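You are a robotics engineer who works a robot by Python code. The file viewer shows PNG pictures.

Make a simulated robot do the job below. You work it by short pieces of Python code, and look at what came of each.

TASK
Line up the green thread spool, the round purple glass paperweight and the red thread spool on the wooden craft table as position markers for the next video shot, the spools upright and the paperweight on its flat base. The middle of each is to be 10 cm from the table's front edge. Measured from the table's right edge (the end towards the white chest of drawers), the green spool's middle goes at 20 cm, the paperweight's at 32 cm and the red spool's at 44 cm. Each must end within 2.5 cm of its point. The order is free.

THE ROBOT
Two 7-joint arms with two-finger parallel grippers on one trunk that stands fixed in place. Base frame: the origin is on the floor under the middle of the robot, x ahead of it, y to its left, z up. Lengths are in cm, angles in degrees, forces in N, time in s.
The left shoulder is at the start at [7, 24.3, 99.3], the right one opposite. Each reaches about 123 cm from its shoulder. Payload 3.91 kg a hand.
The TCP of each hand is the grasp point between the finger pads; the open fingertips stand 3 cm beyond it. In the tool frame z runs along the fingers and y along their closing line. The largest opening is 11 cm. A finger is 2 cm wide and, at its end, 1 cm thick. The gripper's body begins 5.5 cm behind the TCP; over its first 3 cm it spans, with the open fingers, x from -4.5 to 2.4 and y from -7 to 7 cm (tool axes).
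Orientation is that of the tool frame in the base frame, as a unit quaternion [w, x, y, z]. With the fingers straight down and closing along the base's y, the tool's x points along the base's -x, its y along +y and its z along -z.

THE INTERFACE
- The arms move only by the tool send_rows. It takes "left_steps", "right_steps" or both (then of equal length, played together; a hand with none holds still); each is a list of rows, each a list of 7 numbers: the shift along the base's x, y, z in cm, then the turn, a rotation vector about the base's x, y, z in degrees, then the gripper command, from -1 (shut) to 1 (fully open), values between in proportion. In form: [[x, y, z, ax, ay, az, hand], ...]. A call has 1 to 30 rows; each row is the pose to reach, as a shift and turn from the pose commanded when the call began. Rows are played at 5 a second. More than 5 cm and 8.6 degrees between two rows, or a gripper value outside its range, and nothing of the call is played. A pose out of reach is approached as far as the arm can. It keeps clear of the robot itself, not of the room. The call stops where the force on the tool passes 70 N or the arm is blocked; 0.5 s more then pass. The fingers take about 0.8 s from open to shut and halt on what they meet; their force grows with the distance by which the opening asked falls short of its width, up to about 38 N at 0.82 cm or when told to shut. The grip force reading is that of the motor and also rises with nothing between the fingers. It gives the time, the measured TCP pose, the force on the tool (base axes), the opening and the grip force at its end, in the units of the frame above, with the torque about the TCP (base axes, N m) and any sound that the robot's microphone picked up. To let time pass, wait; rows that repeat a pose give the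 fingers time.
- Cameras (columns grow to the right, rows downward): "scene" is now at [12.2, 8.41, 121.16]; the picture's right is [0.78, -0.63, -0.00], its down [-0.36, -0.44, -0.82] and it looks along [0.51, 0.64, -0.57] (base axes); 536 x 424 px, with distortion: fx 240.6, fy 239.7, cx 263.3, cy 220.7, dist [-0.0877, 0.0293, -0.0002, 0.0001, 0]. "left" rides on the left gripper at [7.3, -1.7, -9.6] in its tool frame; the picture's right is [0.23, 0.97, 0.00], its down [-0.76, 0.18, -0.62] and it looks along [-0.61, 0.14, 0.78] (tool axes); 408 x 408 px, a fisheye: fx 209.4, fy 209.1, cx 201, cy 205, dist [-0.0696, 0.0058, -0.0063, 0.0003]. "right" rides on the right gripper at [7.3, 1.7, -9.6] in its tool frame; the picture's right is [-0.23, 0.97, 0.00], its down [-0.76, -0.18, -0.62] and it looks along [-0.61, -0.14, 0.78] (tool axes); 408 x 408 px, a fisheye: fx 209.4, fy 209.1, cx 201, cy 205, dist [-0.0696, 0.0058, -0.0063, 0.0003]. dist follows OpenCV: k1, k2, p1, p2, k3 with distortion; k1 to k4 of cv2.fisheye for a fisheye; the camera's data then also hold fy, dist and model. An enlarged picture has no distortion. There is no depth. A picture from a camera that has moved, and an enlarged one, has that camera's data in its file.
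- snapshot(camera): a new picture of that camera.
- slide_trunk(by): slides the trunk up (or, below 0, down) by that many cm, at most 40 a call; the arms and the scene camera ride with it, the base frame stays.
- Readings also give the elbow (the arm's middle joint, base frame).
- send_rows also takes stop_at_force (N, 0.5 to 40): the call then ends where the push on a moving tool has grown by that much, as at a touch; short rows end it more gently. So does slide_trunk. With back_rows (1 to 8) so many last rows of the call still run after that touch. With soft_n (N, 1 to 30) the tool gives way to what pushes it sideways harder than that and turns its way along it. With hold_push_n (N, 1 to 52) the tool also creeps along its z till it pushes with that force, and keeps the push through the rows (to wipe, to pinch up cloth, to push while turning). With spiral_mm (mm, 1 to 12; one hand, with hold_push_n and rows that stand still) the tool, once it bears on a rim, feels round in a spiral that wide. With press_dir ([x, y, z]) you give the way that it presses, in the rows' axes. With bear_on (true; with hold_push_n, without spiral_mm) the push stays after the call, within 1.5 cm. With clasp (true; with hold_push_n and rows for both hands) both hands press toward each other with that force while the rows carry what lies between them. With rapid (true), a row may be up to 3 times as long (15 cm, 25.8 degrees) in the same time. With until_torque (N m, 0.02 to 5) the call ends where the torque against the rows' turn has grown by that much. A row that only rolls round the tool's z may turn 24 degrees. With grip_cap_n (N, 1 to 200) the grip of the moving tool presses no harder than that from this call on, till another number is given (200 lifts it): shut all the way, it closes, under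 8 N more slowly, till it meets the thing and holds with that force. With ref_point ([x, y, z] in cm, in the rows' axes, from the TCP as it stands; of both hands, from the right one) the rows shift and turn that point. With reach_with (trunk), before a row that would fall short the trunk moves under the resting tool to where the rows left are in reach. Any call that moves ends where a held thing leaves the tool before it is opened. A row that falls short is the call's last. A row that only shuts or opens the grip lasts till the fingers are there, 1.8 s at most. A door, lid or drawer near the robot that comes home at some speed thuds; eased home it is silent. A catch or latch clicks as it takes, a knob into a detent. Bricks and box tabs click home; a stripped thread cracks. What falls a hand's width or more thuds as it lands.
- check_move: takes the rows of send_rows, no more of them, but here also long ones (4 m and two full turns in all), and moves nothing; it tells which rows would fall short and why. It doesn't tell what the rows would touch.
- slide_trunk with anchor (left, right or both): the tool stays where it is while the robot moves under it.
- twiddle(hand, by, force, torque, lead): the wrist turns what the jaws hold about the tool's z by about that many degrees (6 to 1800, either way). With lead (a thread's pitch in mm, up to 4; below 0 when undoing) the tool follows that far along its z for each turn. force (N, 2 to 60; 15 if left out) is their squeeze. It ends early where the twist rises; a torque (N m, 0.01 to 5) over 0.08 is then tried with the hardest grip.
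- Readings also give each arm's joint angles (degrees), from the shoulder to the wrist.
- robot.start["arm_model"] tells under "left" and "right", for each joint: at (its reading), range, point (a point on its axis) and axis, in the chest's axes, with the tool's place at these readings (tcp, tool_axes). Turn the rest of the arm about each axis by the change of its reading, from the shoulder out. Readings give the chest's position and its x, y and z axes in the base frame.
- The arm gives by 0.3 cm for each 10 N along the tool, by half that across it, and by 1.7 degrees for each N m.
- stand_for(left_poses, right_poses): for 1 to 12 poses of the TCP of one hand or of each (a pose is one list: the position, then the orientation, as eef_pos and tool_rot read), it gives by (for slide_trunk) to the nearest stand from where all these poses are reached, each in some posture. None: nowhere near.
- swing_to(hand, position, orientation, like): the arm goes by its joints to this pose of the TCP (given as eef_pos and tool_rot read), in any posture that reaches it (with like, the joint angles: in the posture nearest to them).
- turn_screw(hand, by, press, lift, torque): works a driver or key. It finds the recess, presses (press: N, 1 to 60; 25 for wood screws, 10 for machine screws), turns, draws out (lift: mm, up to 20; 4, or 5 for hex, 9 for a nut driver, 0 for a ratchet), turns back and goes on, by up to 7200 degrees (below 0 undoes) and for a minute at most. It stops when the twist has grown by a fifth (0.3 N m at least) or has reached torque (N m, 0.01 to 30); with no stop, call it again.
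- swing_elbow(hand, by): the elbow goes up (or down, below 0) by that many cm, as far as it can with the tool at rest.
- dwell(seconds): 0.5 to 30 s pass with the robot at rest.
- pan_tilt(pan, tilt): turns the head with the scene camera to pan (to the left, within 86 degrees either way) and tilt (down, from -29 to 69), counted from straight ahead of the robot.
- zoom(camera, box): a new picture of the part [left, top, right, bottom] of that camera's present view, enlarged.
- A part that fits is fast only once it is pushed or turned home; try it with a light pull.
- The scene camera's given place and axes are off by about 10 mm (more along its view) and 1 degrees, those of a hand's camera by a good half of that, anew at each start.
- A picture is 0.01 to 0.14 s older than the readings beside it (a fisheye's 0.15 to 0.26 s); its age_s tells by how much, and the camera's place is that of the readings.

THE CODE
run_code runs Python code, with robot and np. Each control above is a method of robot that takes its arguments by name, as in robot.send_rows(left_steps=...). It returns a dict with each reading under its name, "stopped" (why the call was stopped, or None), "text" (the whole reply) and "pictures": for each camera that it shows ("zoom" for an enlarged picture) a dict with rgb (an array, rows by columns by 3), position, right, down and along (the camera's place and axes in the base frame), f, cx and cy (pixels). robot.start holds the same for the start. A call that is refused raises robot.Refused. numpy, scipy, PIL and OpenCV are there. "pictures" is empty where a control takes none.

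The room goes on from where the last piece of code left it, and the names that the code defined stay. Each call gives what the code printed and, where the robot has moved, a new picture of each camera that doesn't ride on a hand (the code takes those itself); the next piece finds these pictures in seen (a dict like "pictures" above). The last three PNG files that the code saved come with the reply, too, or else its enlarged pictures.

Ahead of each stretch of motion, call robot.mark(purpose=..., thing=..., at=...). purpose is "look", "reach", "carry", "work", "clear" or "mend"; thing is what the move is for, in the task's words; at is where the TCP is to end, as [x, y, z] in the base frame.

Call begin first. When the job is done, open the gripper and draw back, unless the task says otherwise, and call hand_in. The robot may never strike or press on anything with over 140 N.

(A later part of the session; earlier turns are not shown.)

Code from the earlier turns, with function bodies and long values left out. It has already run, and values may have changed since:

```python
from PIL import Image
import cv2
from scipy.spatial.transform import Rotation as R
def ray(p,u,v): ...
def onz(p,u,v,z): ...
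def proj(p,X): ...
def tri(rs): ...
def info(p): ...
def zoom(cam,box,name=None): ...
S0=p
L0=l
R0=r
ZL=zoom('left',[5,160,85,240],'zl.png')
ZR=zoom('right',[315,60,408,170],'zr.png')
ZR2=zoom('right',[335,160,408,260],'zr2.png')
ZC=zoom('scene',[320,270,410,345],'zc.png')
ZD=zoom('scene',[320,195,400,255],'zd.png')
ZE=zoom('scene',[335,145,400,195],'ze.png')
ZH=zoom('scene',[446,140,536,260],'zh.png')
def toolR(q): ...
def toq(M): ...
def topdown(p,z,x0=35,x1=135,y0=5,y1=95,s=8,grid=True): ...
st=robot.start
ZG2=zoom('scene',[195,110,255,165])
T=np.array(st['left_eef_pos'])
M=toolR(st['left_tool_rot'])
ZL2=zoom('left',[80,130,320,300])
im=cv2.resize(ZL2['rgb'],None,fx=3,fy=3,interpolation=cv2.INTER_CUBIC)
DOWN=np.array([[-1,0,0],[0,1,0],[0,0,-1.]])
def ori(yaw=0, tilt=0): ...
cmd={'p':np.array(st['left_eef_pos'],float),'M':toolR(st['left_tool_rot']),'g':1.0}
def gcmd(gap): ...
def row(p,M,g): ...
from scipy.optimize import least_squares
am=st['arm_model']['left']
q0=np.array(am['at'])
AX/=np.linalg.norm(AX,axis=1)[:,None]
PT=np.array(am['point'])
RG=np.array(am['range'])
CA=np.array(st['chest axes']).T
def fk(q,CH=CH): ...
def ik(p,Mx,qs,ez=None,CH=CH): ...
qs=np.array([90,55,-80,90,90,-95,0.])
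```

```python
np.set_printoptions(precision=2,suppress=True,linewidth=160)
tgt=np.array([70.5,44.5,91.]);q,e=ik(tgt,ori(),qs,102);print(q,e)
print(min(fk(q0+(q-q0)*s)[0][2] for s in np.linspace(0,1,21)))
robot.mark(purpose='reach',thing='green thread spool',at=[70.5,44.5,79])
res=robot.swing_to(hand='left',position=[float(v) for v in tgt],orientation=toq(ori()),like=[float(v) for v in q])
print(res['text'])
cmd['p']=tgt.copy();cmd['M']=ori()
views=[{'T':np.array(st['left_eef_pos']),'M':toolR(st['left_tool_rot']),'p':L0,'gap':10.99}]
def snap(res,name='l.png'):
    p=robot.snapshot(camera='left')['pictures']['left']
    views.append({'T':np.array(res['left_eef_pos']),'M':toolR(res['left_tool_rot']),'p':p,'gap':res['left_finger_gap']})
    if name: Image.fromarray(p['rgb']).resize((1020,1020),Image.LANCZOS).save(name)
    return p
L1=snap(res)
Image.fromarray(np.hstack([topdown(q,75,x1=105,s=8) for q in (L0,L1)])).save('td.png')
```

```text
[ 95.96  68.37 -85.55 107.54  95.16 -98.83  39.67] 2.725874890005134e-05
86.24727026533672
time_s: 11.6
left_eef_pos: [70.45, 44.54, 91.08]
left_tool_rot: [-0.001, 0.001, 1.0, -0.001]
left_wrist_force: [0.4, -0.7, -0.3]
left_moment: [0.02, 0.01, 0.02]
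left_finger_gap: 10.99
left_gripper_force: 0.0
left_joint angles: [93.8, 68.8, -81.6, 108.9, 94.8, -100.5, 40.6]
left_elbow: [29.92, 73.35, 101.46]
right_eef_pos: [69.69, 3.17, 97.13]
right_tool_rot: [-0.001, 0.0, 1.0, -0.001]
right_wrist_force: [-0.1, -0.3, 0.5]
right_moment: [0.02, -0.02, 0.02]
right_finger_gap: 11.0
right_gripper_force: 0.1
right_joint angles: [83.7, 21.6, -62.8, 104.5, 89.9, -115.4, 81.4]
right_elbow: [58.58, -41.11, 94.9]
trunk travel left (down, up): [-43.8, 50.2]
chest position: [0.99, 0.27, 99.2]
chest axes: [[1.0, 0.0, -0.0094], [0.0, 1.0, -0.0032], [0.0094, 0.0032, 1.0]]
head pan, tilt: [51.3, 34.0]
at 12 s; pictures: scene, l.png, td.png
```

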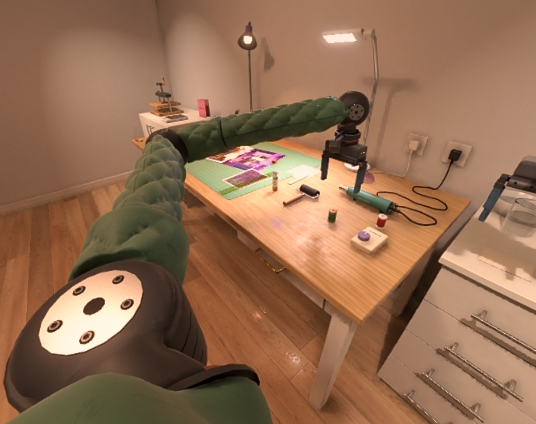

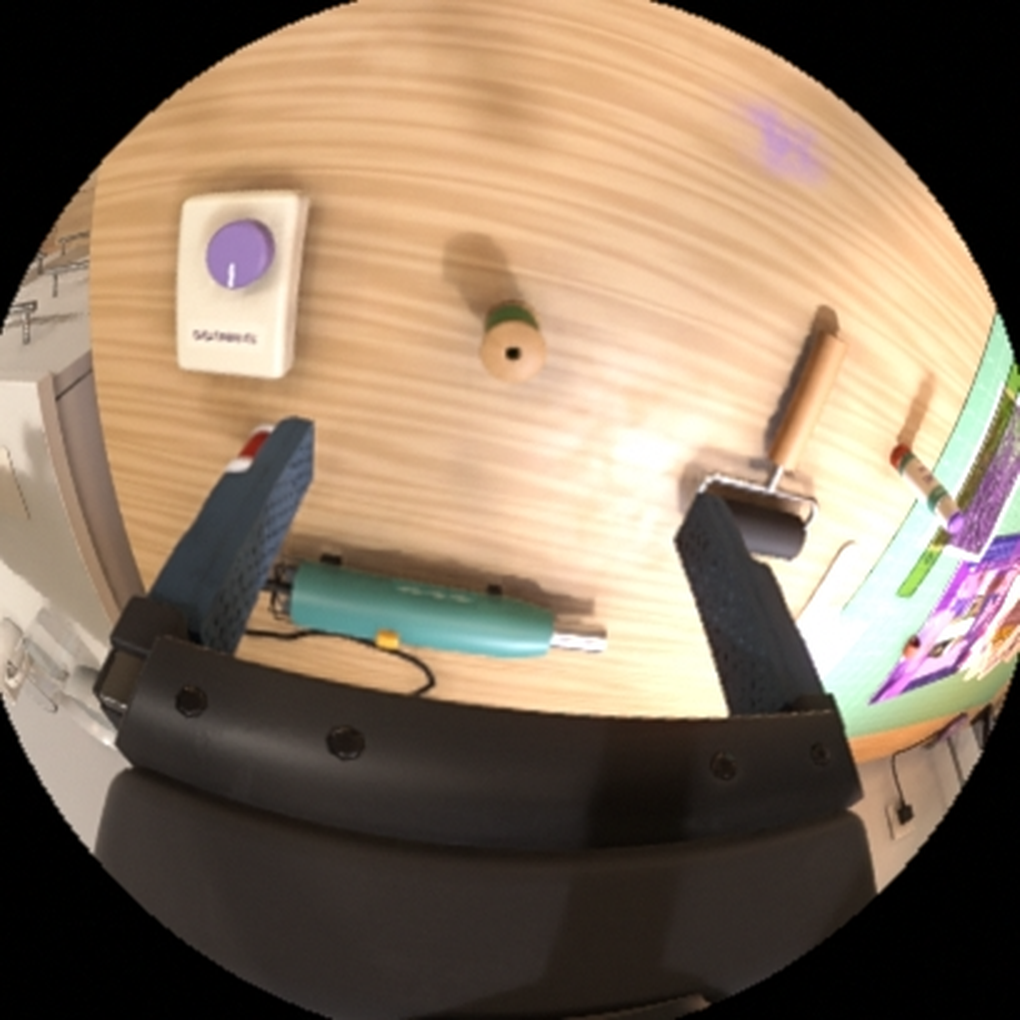

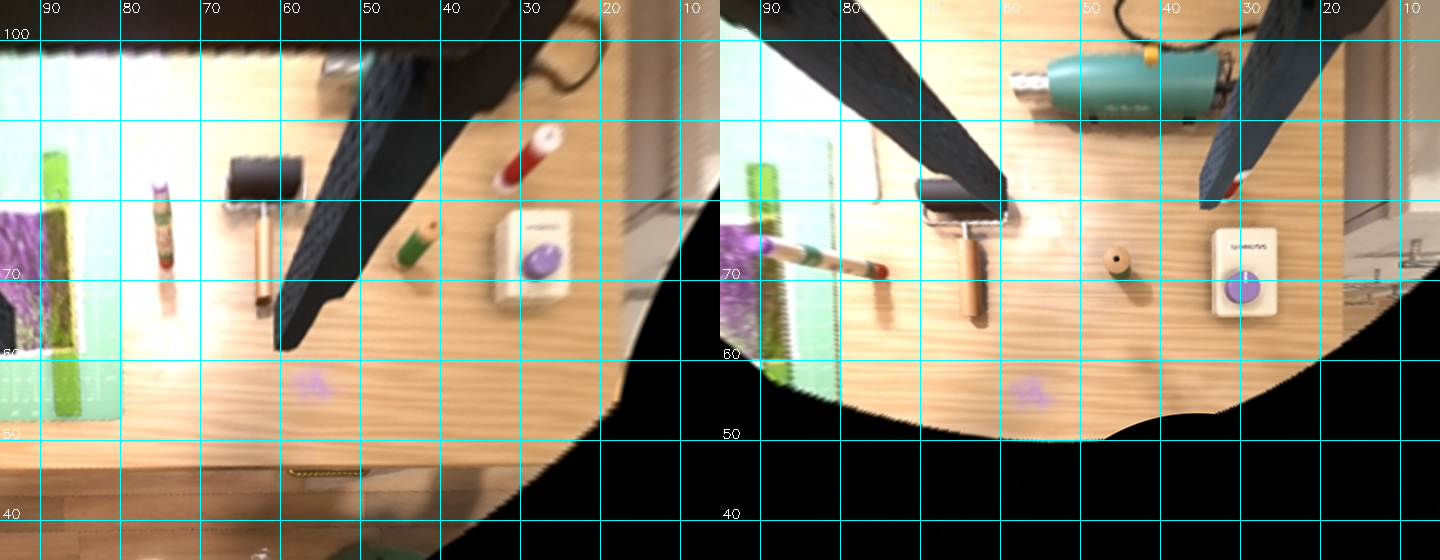

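```python
S1=seen['scene'];print(info(S1))
def big(p,name,k=2): Image.fromarray(cv2.resize(p['rgb'],None,fx=k,fy=k,interpolation=cv2.INTER_CUBIC)).save(name)
A1=zoom('scene',[305,155,395,250]);big(A1,'a.png');print(info(A1))
B1=zoom('left',[60,60,240,220]);big(B1,'b.png',3);print(info(B1))
C1=zoom('left',[250,110,400,280]);big(C1,'c.png',3);print(info(C1))
```

```text
{'position': array([ 12.46,   8.27, 121.09]), 'right': array([ 0.78, -0.63, -0.01]), 'down': array([-0.36, -0.44, -0.82]), 'along': array([ 0.51,  0.64, -0.57]), 'f': 240.6, 'cx': 263.3, 'cy': 220.7, 'fy': 239.7, 'dist': array([-0.09,  0.03, -0.  ,  0.  ,  0.  ]), 'model': 'radial', 'age_s': 0.044}
{'position': array([ 12.46,   8.27, 121.09]), 'right': array([ 0.78, -0.63, -0.01]), 'down': array([-0.36, -0.44, -0.82]), 'along': array([ 0.51,  0.64, -0.57]), 'f': 1031.6, 'cx': -112.9, 'cy': 291.3, 'age_s': 0.044}
{'position': array([ 63.32,  42.83, 100.61]), 'right': array([-0.23,  0.97, -0.  ]), 'down': array([0.76, 0.18, 0.62]), 'along': array([ 0.61,  0.14, -0.78]), 'f': 281.8, 'cx': 340.2, 'cy': 366.4, 'age_s': 0.194}
{'position': array([ 63.32,  42.83, 100.61]), 'right': array([-0.23,  0.97, -0.  ]), 'down': array([0.76, 0.18, 0.62]), 'along': array([ 0.61,  0.14, -0.78]), 'f': 142.4, 'cx': 102.4, 'cy': 305.2, 'age_s': 0.194}
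at 12 s; pictures: a.png, b.png, c.png
```

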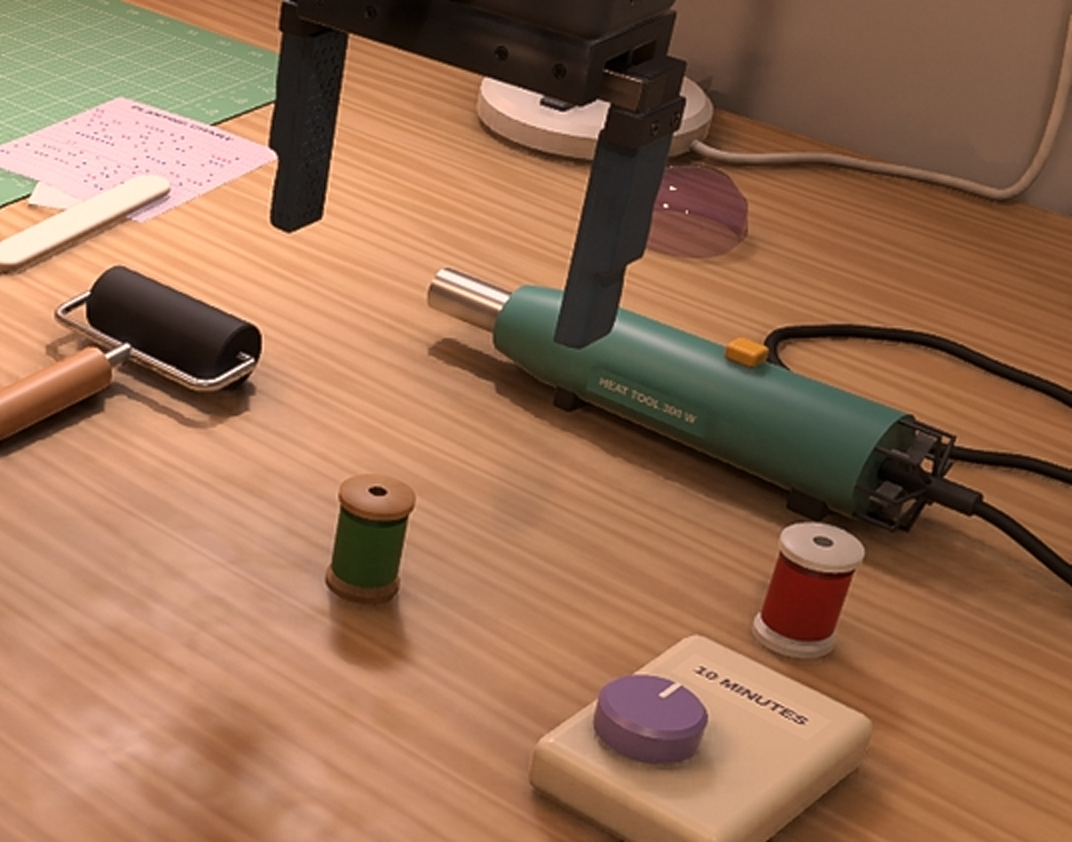

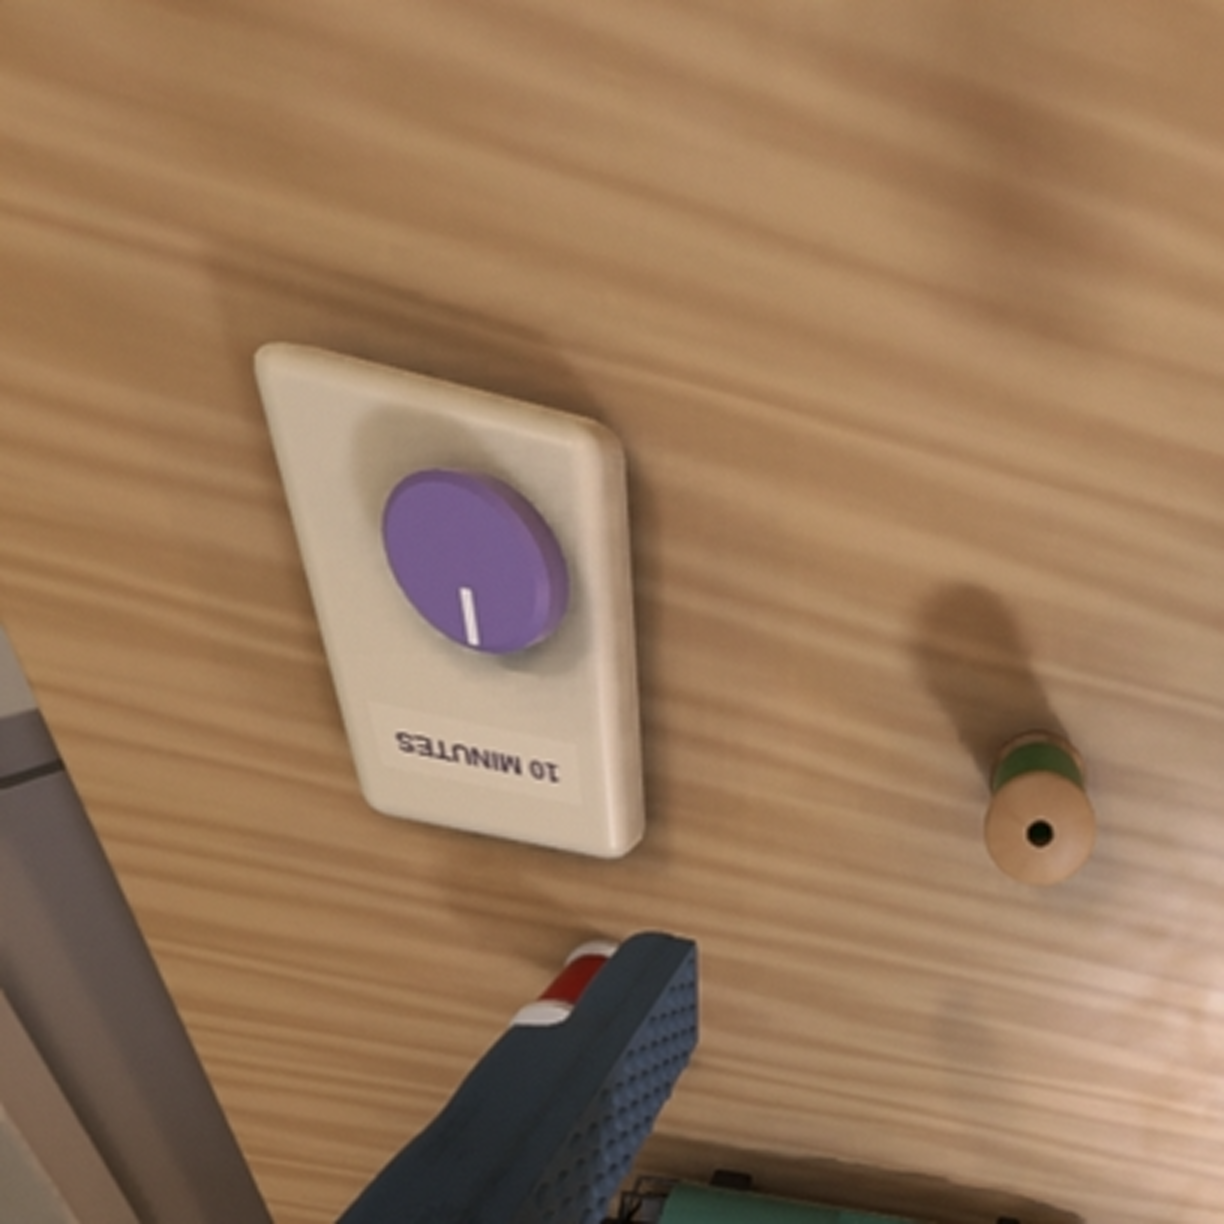

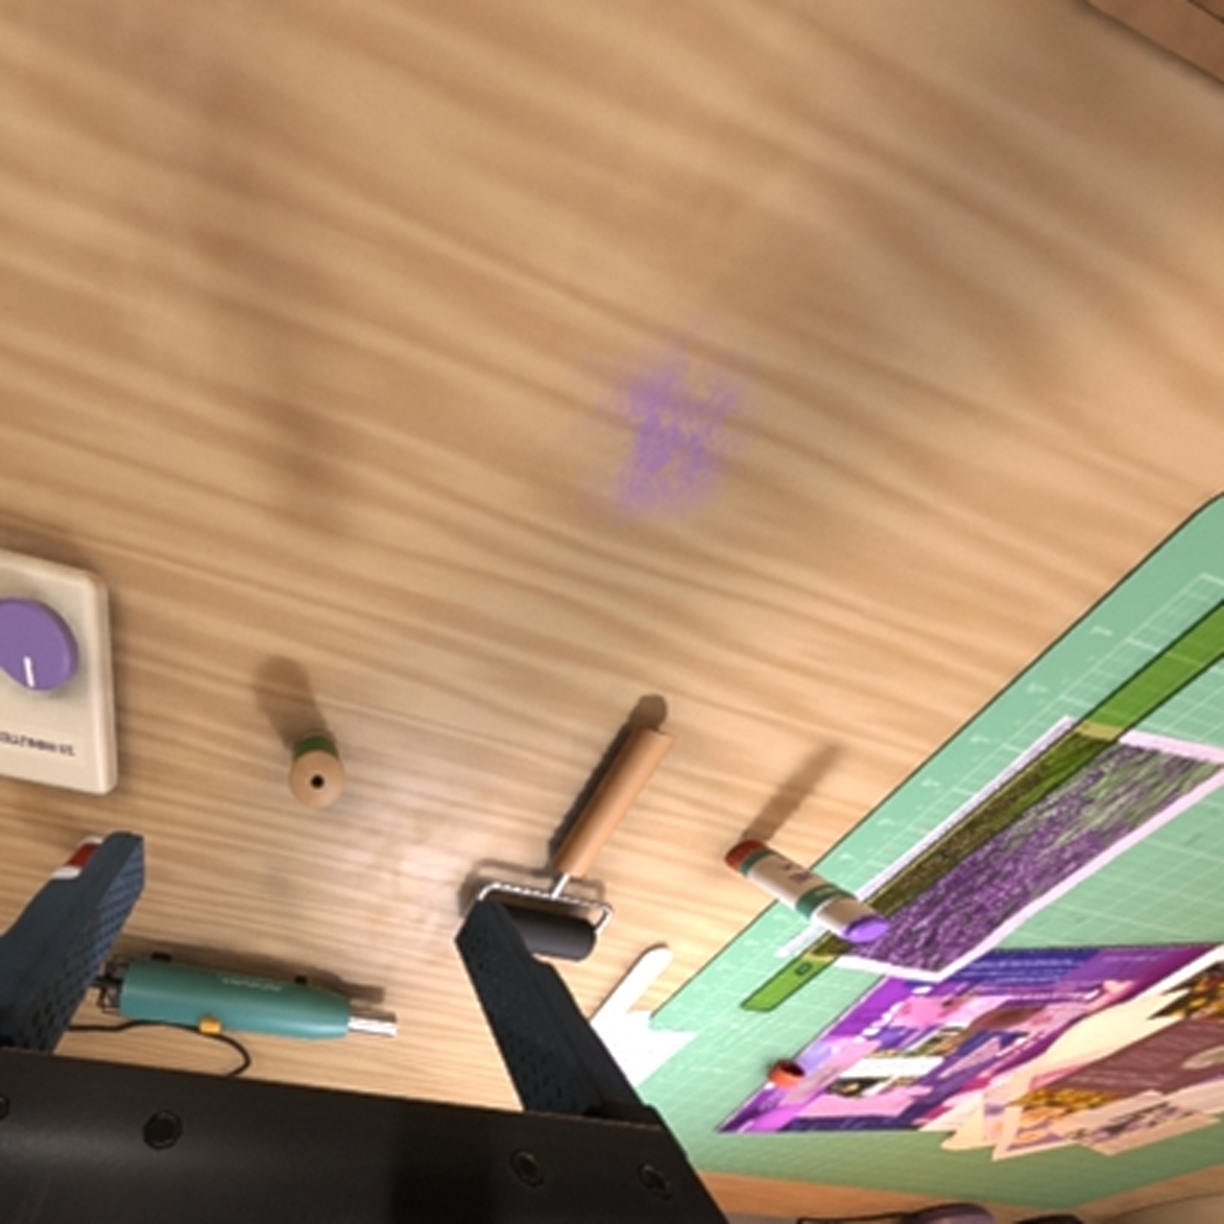

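```python
def px(u,v,k): return ((u+0.5)/k-0.5,(v+0.5)/k-0.5)
V0,V1=views[0],views[1]
OBS=[] # (name, cam, pic, u, v, view for tool points)
def ob(n,cam,p,u,v,k=1,view=None,sig=0.12): OBS.append((n,cam,p,*px(u,v,k),view,sig))
for n,a,b,c,d,e in [('green',(88.5,115.5),(328,234),(364,256),(377,491),(1040,833)),('red',(421,153.5),(225,280.5),(181.5,376),(822,542),None),('knob',(307.5,264),(165,188),(214,270),(670,690),(469,616)),('t1',(329,250),(209,213),(192,310),(700,671),(554,773)),('tS',(402,286),(166,207),(159,317),(799,720),(405,743))]:
    ob(n,'s',ZD,*a,sig=.06);ob(n,'l',ZL,*b);ob(n,'r',ZR,*c);ob(n,'s',A1,*d,2,sig=.06)
    if e: ob(n,'l',B1,*e,3)
for n,a,b in [('glue',(537,727),(868,929)),('hole',(733,742),(802,969)),('ph1',(785,493),(1066,718)),('ph2',(908,759),(940,981)),('grid',(797,379),(1203,574))]:
    ob(n,'l',ZL2,*a,3);ob(n,'l',C1,*b,3,sig=.18)
ob('sw','s',A1,746,347,2);ob('sw','l',C1,210,1026,3,sig=.3);ob('sw','r',ZR2,267,51,sig=.3)
ob('T_s1','l',ZL2,12,925,3,V0,.3);ob('T_s2','l',ZL2,340,961,3,V0,.3);ob('T_s3','l',ZL2,1040,1035,3,V0,.3);ob('T_s4','l',C1,654,1181,3,V1,.3)
for n,a in [('T_s4',(249,147)),('T_s3',(297,162)),('T_s2',(427,206)),('T_s1',(483,224))]: ob(n,'s',ZG2,*a,2,V0,.06)
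for n,a in [('T_s3',(371,12)),('T_s2',(501,53)),('T_s1',(559,72))]: ob(n,'s',A1,*a,2,V1,.06)
FP={'F1':(1,-5.5,3),'F2':(-1,-5.5,3),'F3':(1,5.5,3),'F4':(-1,5.5,3),'F5':(1,-6.5,3),'F6':(-1,-6.5,3)}
for n,a in [('F1',(303,399)),('F2',(305,497)),('F3',(941,523)),('F4',(902,597))]: ob(n,'l',ZL2,*a,3,V0,.4)
for n,a in [('F3',(343,586)),('F4',(425,570)),('F5',(645,728)),('F6',(728,707))]: ob(n,'s',ZG2,*a,2,V0,.1)
for n,a in [('F3',(290,233)),('F4',(322,219)),('F1',(553,340)),('F5',(578,351)),('F6',(612,333))]: ob(n,'s',A1,*a,2,V1,.1)
def camM(p): return np.stack([p['right'],p['down'],p['along']],1)
def fix(p,e):
    C=camM(p);C2=C@R.from_rotvec(e[3:],degrees=True).as_matrix();q=dict(p)
    q['position']=p['position']+C@e[:3];q['right'],q['down'],q['along']=C2.T;return q
def BA(fsig=0.05,verbose=True):
    names=sorted({o[0] for o in OBS if o[0] not in FP})
    loc=[np.linalg.solve(camM(o[2]),ray(o[2],o[3],o[4])[1]) for o in OBS]
    X0=[]
    for n in names:
        rs=[]
        for o in OBS:
            if o[0]==n:
                a,d=ray(o[2],o[3],o[4])
                if o[5] is not None: a=o[5]['M'].T@(a-o[5]['T']);d=o[5]['M'].T@d
                rs.append((a,d))
        X0+=list(tri(rs)[0])
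    ci={'s':0,'l':6,'r':12}
    def f(x,full=False):
        out=[];Rs={c:R.from_rotvec(x[i+3:i+6],degrees=True).as_matrix() for c,i in ci.items()}
        for o,lc in zip(OBS,loc):
            n,c,p,u,v,vw,sg=o;C=camM(p);i=ci[c]
            X=np.array(FP[n])+x[18:21] if n in FP else x[21+3*names.index(n):][:3]
            if vw is not None: X=vw['T']+vw['M']@X
            d=C@Rs[c]@lc;w=X-(p['position']+C@x[i:i+3]);w/=np.linalg.norm(w)
            out+=list(np.degrees(np.cross(d,w))/sg)
        if full: return np.linalg.norm(np.array(out).reshape(-1,3),axis=1)
        return out+list(x[:6]/1.0)+list(x[6:18]/np.array([.6,.6,.8,1.2,1.2,1.2]*2))+list(x[18:21]/np.array([fsig,0.02,fsig]))
    s=least_squares(f,np.r_[np.zeros(21),X0],loss='soft_l1',f_scale=2)
    x=s.x;E={c:x[i:i+6] for c,i in ci.items()};P={n:x[21+3*k:][:3] for k,n in enumerate(names)}
    if verbose:
        print('cost',s.cost,E,'finger',x[18:21]);print(P)
        print([(o[0],o[1],round(float(e),1)) for o,e in zip(OBS,f(x,True)) if e>2])
    return E,P
E,P=BA(1.0);E,P=BA(0.05)
```

```text
cost 10.4258120934076 {'s': array([-0.41,  0.3 , -0.8 , -0.26,  0.19,  0.88]), 'l': array([-0.09, -0.49, -0.01,  0.86, -0.71,  0.71]), 'r': array([ 0.43,  0.39,  0.21, -0.65,  0.74,  0.35])} finger [-0.53 -0.   -0.22]
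{'T_s1': array([ 1.73, -4.52, -6.5 ]), 'T_s2': array([ 1.72, -2.47, -6.51]), 'T_s3': array([ 1.67,  2.65, -6.52]), 'T_s4': array([ 1.59,  4.75, -6.51]), 'glue': array([70.48, 73.41, 83.32]), 'green': array([70.31, 44.65, 79.54]), 'grid': array([54.08, 81.97, 75.51]), 'hole': array([78.41, 86.36, 75.61]), 'knob': array([68.36, 31.27, 78.96]), 'ph1': array([59.91, 83.41, 75.59]), 'ph2': array([76.85, 97.22, 76.28]), 'red': array([79.53, 32.16, 79.56]), 'sw': array([89.24, 40.88, 80.49]), 't1': array([72.13, 32.01, 77.46]), 'tS': array([72.07, 28.4 , 77.53])}
[]
cost 11.196927151253323 {'s': array([-0.74,  0.51, -0.98, -0.39,  0.13,  0.88]), 'l': array([ 0.04, -0.99, -0.15,  0.98, -0.73,  0.65]), 'r': array([ 0.36,  0.12,  0.06, -0.35,  0.67,  0.12])} finger [-0.01 -0.   -0.  ]
{'T_s1': array([ 2.23, -4.51, -6.29]), 'T_s2': array([ 2.23, -2.45, -6.3 ]), 'T_s3': array([ 2.18,  2.66, -6.31]), 'T_s4': array([ 2.11,  4.76, -6.29]), 'glue': array([69.94, 73.4 , 83.06]), 'green': array([69.77, 44.64, 79.33]), 'grid': array([53.51, 81.95, 75.27]), 'hole': array([77.83, 86.35, 75.32]), 'knob': array([67.83, 31.26, 78.77]), 'ph1': array([59.35, 83.39, 75.34]), 'ph2': array([76.27, 97.21, 75.98]), 'red': array([79.  , 32.15, 79.34]), 'sw': array([88.7 , 40.88, 80.25]), 't1': array([71.6 , 32.  , 77.26]), 'tS': array([71.55, 28.39, 77.33])}
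[]
at 12 s; pictures: none, as the robot has not moved
```

```python
fs=lambda p:fix(p,E['s']);fl=lambda p:fix(p,E['l']);fr=lambda p:fix(p,E['r'])
zt=75.0
print('corner',onz(fs(ZC),245,280,74.8),'front',onz(fs(ZC),0,80,74.8),'right',onz(fs(ZC),520,0,74.8),'far r',onz(fs(ZH),263,216,74.8),'far front',onz(fs(S0),352/2.5,367/2.5,zt))
print('green base',onz(fs(ZD),77,183,zt),'red base',onz(fs(ZD),399,224,zt),'pw',onz(fs(ZE),262,302,zt),onz(fs(ZE),204,294,zt),onz(fs(ZE),321,308,zt),'lamp',onz(fs(ZE),183,205,zt))
print('green dia',np.linalg.norm(onz(fl(B1),*px(985,828,3),79.1)-onz(fl(B1),*px(1096,828,3),79.1)))
print('red dia',np.linalg.norm(onz(fs(ZD),389,153,79.1)-onz(fs(ZD),452,162,79.1)))
print('front edge L0',onz(fl(ZL2),*px(300,28,3),74),onz(fl(ZL2),*px(1200,252,3),74))
print('right edge L1',onz(fl(B1),*px(0,620,3),74.6),onz(fl(B1),*px(268,1220,3),74.6))
Image.fromarray(np.hstack([topdown(q,75,s=6) for q in (fs(S0),fl(L0),fl(L1))])).save('td.png')
ZP=zoom('scene',[355,167,381,188]);big(ZP,'a.png')
```

```text
corner [44.8  17.25 74.8 ] front [45.13 30.11 74.8 ] right [68.65 16.86 74.8 ] far r [123.77  16.98  74.8 ] far front [ 45.5  177.19  75.  ]
green base [70.02 44.74 75.  ] red base [79.25 32.14 75.  ] pw [107.54  53.6   75.  ] [106.04  56.31  75.  ] [109.3   51.04  75.  ] lamp [116.52  64.35  75.  ]
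green dia 2.787787954261148
red dia 2.813009414243228
front edge L0 [44.77 60.24 74.  ] [45.02 96.85 74.  ]
right edge L1 [71.62 16.78 74.6 ] [94.76 16.47 74.6 ]
at 12 s; pictures: td.png, a.png
```

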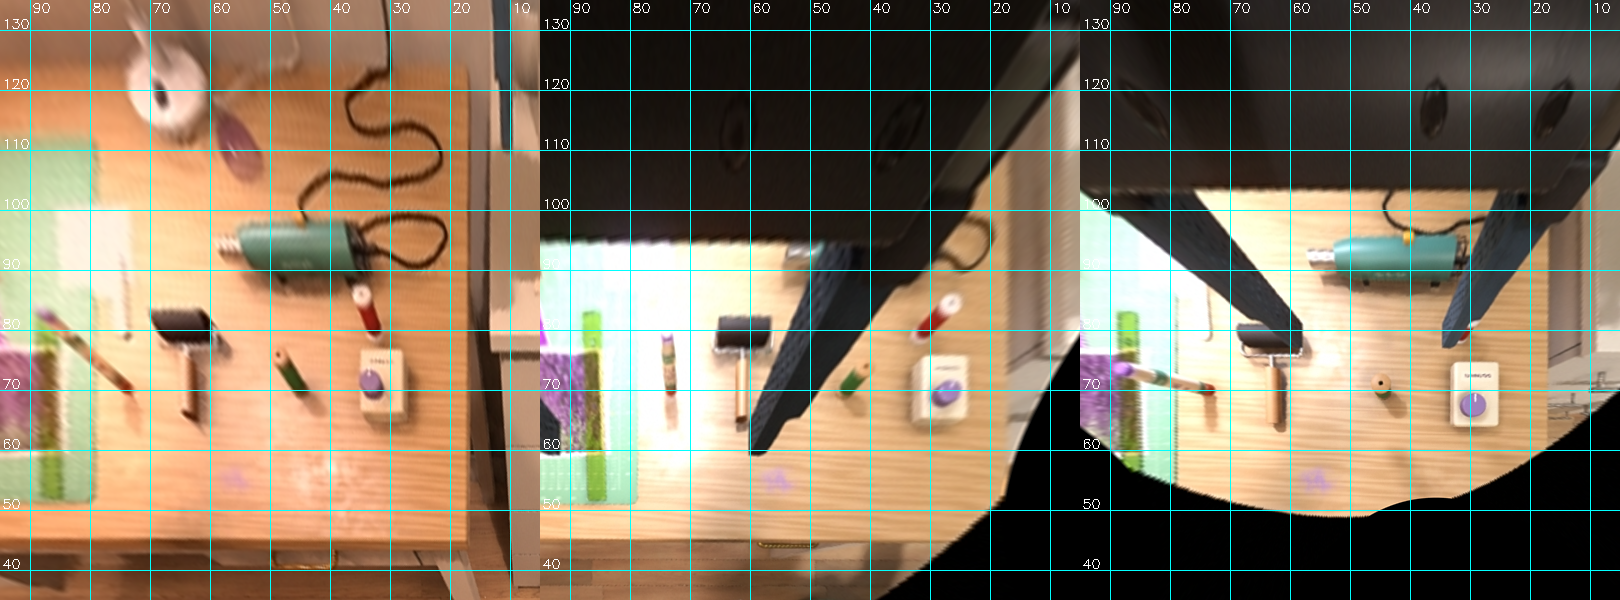

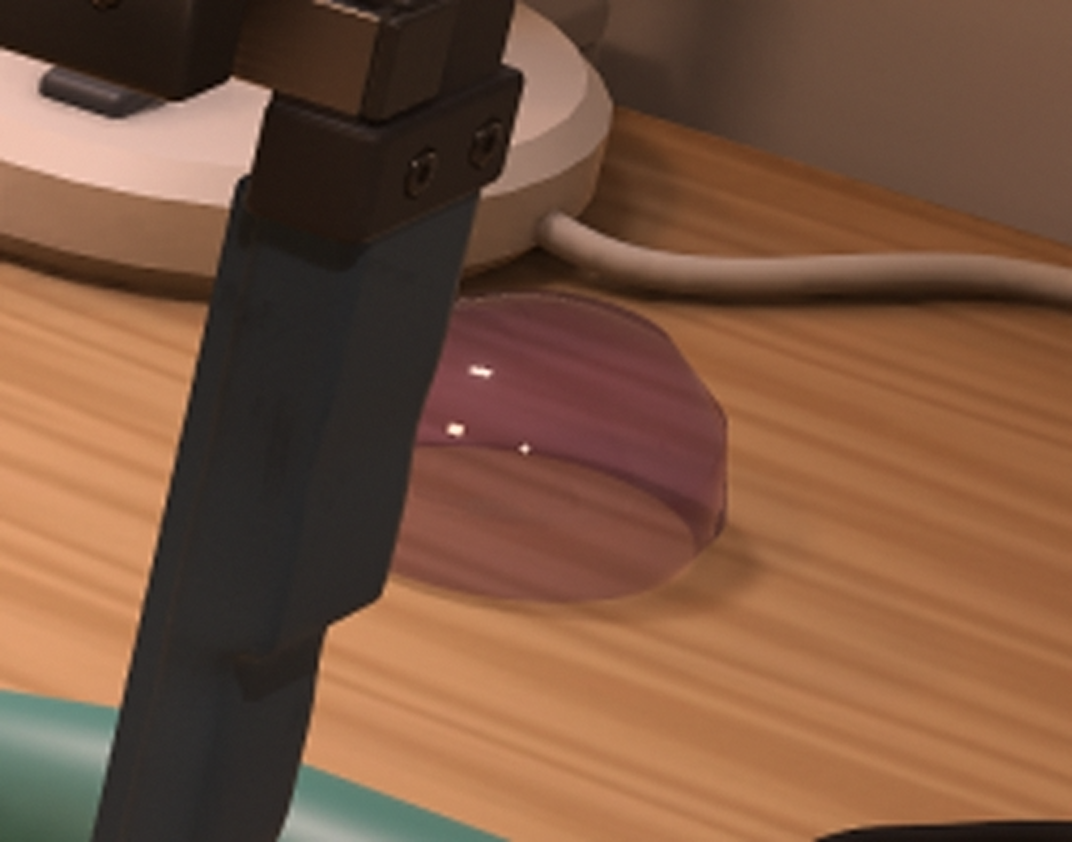

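```python
from scipy.spatial.transform import Slerp
from scipy.ndimage import gaussian_filter1d
def plan(wps,vmax=3.5,blend=1.5,n=None,rmax=6.0):
    """wps: list of (p,M,g). Rounded polyline with eased timing."""
    Ps=np.array([cmd['p']]+[np.array(w[0],float) for w in wps]);Ms=[cmd['M']]+[w[1] for w in wps];Gs=[cmd['g']]+[w[2] for w in wps]
    seg=[max(np.linalg.norm(Ps[i+1]-Ps[i]),np.degrees(R.from_matrix(Ms[i+1]@Ms[i].T).magnitude())*vmax/rmax,1e-3) for i in range(len(wps))]
    s=np.r_[0,np.cumsum(seg)];N=600;ss=np.linspace(0,s[-1],N)
    D=np.stack([np.interp(ss,s,Ps[:,k]) for k in range(3)],1)
    rv=(Slerp(s,R.from_matrix(np.array(Ms)))(ss)*R.from_matrix(cmd['M']).inv()).as_rotvec(degrees=True)
    D=np.hstack([D,rv])
    if blend>0 and len(wps)>1:
        ext=np.vstack([2*D[0]-D[:0:-1],D,2*D[-1]-D[-2::-1]]);D=gaussian_filter1d(ext,blend/(s[-1]/N),axis=0,mode='nearest')[N-1:2*N-1]
    if n is None: n=int(min(30,max(3,np.ceil(s[-1]/vmax+4))))
    k=min(4,n/2);t=np.arange(n)+0.5;w=np.minimum(1,np.minimum(t/k,(n-t)/k));u=np.cumsum(w)/w.sum()*s[-1]
    rows=[]
    for x in u:
        d=np.array([np.interp(x,ss,D[:,j]) for j in range(6)]);d[:3]-=cmd['p']
        rows.append([float(v) for v in d]+[float(np.interp(x,s,Gs))])
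    return rows
def show(res): print({k:(np.round(res[k],3).tolist() if res[k] is not None and not isinstance(res[k],str) else res[k]) for k in ['stopped','time_s','left_eef_pos','left_tool_rot','left_wrist_force','left_moment','left_finger_gap','left_gripper_force','left_joint angles','left_elbow']},[ (k,res[k]) for k in res if k not in st])
def go(wps,vmax=3.5,blend=1.5,n=None,**kw):
    global res
    rows=plan(wps,vmax,blend,n);res=robot.send_rows(left_steps=rows,**kw)
    if res['stopped']: cmd['p']=np.array(res['left_eef_pos'],float);cmd['M']=toolR(res['left_tool_rot']);print(res['text'])
    else: cmd['p']=np.array(wps[-1][0],float);cmd['M']=wps[-1][1]
    cmd['g']=wps[-1][2];show(res);return res
def grip(g,**kw):
    global res
    res=robot.send_rows(left_steps=[[0,0,0,0,0,0,float(g)]],**kw);cmd['g']=g;show(res);return res
robot.mark(purpose='reach',thing='green thread spool',at=[69.9,44.6,78.7])
go([([69.9,44.6,85],ori(),gcmd(8)),([69.9,44.6,78.7],ori(),gcmd(6.5))],vmax=2.5)
L2=snap(res,None)
B2=zoom('left',[130,130,290,290]);big(B2,'b.png',2);print(info(B2))
A2=zoom('scene',[310,190,360,232]);big(A2,'a.png')
if not res['stopped']:
    grip(-1,grip_cap_n=12)
    A3=zoom('scene',[310,190,360,232]);big(A3,'c.png')
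```

```text
time_s: 14.0
left_eef_pos: [70.24, 44.6, 81.95]
left_tool_rot: [0.012, 0.006, 0.999, -0.044]
left_wrist_force: [-0.9, 1.3, 5.6]
left_moment: [-0.2, -0.01, -0.04]
left_finger_gap: 6.45
left_gripper_force: 0.1
left_joint angles: [86.9, 71.4, -83.5, 110.2, 93.0, -89.3, 38.2]
left_elbow: [27.84, 73.95, 98.65]
right_eef_pos: [69.78, 3.24, 96.88]
right_tool_rot: [-0.001, 0.001, 1.0, -0.002]
right_wrist_force: [-0.4, 0.0, 0.2]
right_moment: [0.01, -0.02, -0.02]
right_finger_gap: 11.0
right_gripper_force: 0.0
right_joint angles: [83.7, 21.5, -62.8, 104.2, 89.8, -115.4, 81.3]
right_elbow: [58.58, -41.02, 95.07]
left joints allow a turn about the tool's z of: [210.0, -130.0]
trunk travel left (down, up): [-43.9, 50.1]
chest position: [1.04, 0.33, 99.04]
chest axes: [[1.0, -0.0007, -0.0093], [0.0007, 1.0, -0.0033], [0.0093, 0.0033, 1.0]]
head pan, tilt: [51.3, 34.0]
stops so far: 1, the hardest at 73 N
stopped in row 9 (left hand): the force on the tool passed its limit at 73 N (the readings are from after the stop); the commanded pose is now the measured one
{'stopped': 'stopped in row 9 (left hand): the force on the tool passed its limit at 73 N (the readings are from after the stop); the commanded pose is now the measured one', 'time_s': 14.0, 'left_eef_pos': [70.24, 44.6, 81.95], 'left_tool_rot': [0.012, 0.006, 0.999, -0.044], 'left_wrist_force': [-0.9, 1.3, 5.6], 'left_moment': [-0.2, -0.01, -0.04], 'left_finger_gap': 6.45, 'left_gripper_force': 0.1, 'left_joint angles': [86.9, 71.4, -83.5, 110.2, 93.0, -89.3, 38.2], 'left_elbow': [27.84, 73.95, 98.65]} [("left joints allow a turn about the tool's z of", [210.0, -130.0]), ('stops so far', '1, the hardest at 73 N'), ('stopped in row 9 (left hand)', 'the force on the tool passed its limit at 73 N (the readings are from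 after the stop); the commanded pose is now the measured one')]
{'position': array([62.82, 43.78, 91.49]), 'right': array([-0.22,  0.97, -0.09]), 'down': array([0.75, 0.22, 0.63]), 'along': array([ 0.63,  0.07, -0.78]), 'f': 459.5, 'cx': 177.6, 'cy': 189.2, 'age_s': 0.197}
at 14 s; hardest force stop 73 N; pictures: scene, b.png, a.png
```

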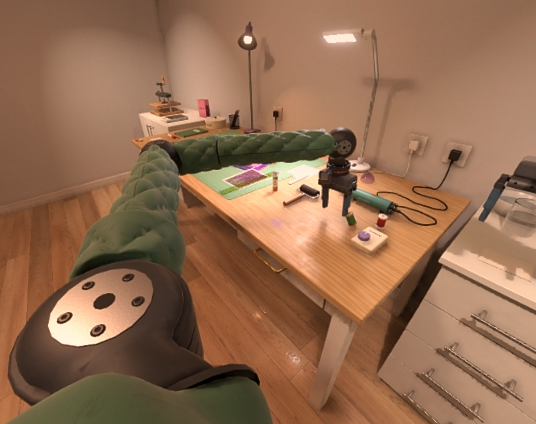

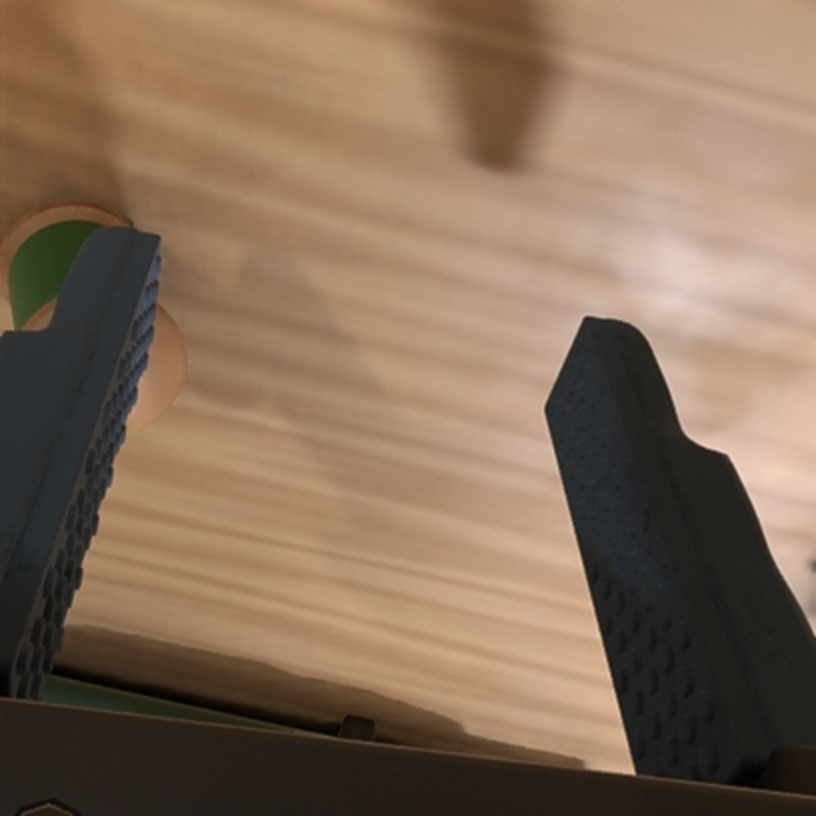

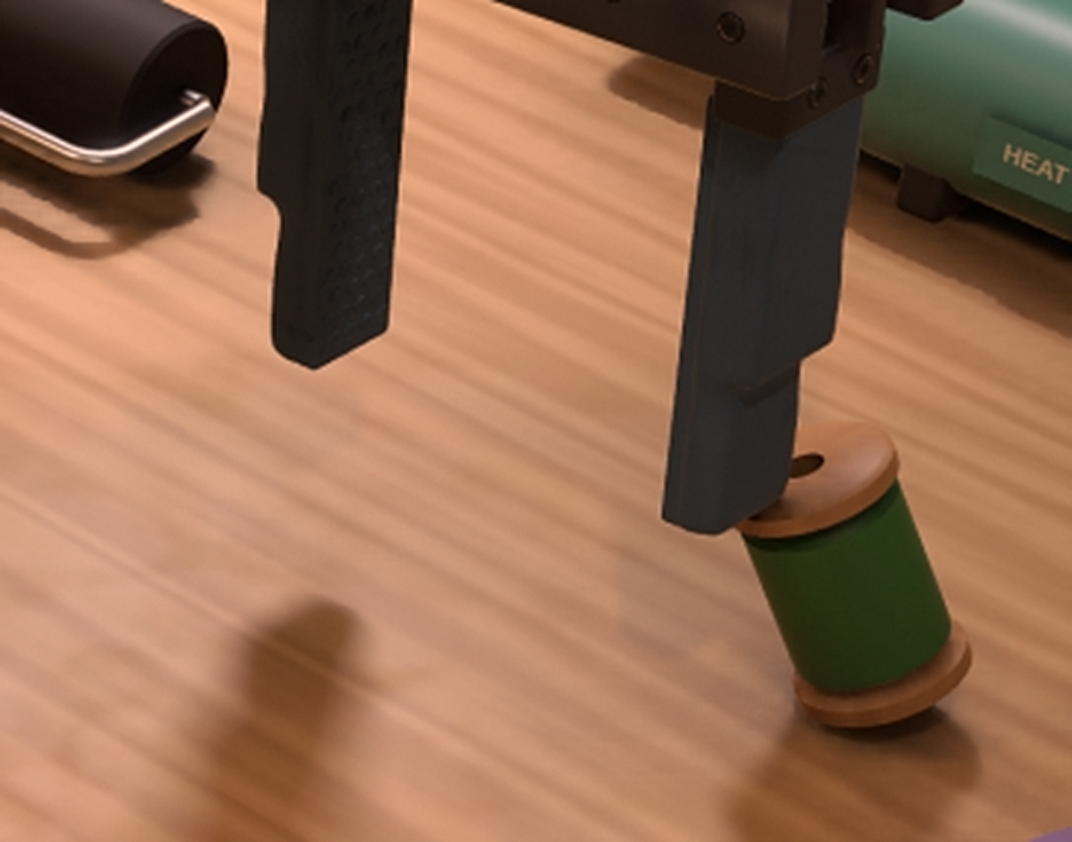

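```python
sv=dict(cmd);cmd.update(p=np.array([70.5,44.5,91.]),M=ori(),g=1.0)
print(np.array(plan([([69.9,44.6,85],ori(),gcmd(8)),([69.9,44.6,78.7],ori(),gcmd(6.5))],vmax=2.5)));cmd.update(sv)
A3=zoom('scene',[336,206,366,230]);big(A3,'a.png');print(info(A3))
B3=zoom('left',[105,150,185,230]);print(info(B3))
C3=zoom('right',[345,85,405,145]);print(info(C3))
Image.fromarray(cv2.resize(np.hstack([B3['rgb'],C3['rgb']]),None,fx=2,fy=2,interpolation=cv2.INTER_CUBIC)).save('b.png')
A4=zoom('scene',[265,150,440,280]);big(A4,'c.png')
```

```text
[[ -0.03   0.01  -0.31   0.     0.     0.     0.97]
 [ -0.12   0.02  -1.23   0.     0.     0.     0.89]
 [ -0.28   0.05  -2.76   0.     0.     0.     0.75]
 [ -0.47   0.08  -4.91   0.     0.     0.     0.55]
 [ -0.59   0.1   -7.37   0.     0.     0.     0.4 ]
 [ -0.6    0.1   -9.53   0.     0.     0.     0.3 ]
 [ -0.6    0.1  -11.07   0.     0.     0.     0.24]
 [ -0.6    0.1  -11.99   0.     0.     0.     0.2 ]
 [ -0.6    0.1  -12.3    0.     0.     0.     0.18]]
{'position': array([ 12.37,   8.27, 121.06]), 'right': array([ 0.78, -0.63, -0.  ]), 'down': array([-0.36, -0.44, -0.82]), 'along': array([ 0.51,  0.64, -0.57]), 'f': 3410.7, 'cx': -991.1, 'cy': 249.4, 'age_s': 0.038}
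{'position': array([62.79, 43.7 , 91.46]), 'right': array([-0.22,  0.97, -0.07]), 'down': array([0.75, 0.21, 0.62]), 'along': array([ 0.62,  0.08, -0.78]), 'f': 923.9, 'cx': 479.0, 'cy': 280.3, 'age_s': 0.188}
{'position': array([ 62.42,   5.01, 106.68]), 'right': array([ 0.23,  0.97, -0.  ]), 'down': array([ 0.76, -0.18,  0.62]), 'along': array([ 0.61, -0.14, -0.78]), 'f': 231.0, 'cx': -87.6, 'cy': 495.3, 'age_s': 0.186}
at 14 s; pictures: a.png, b.png, c.png
```

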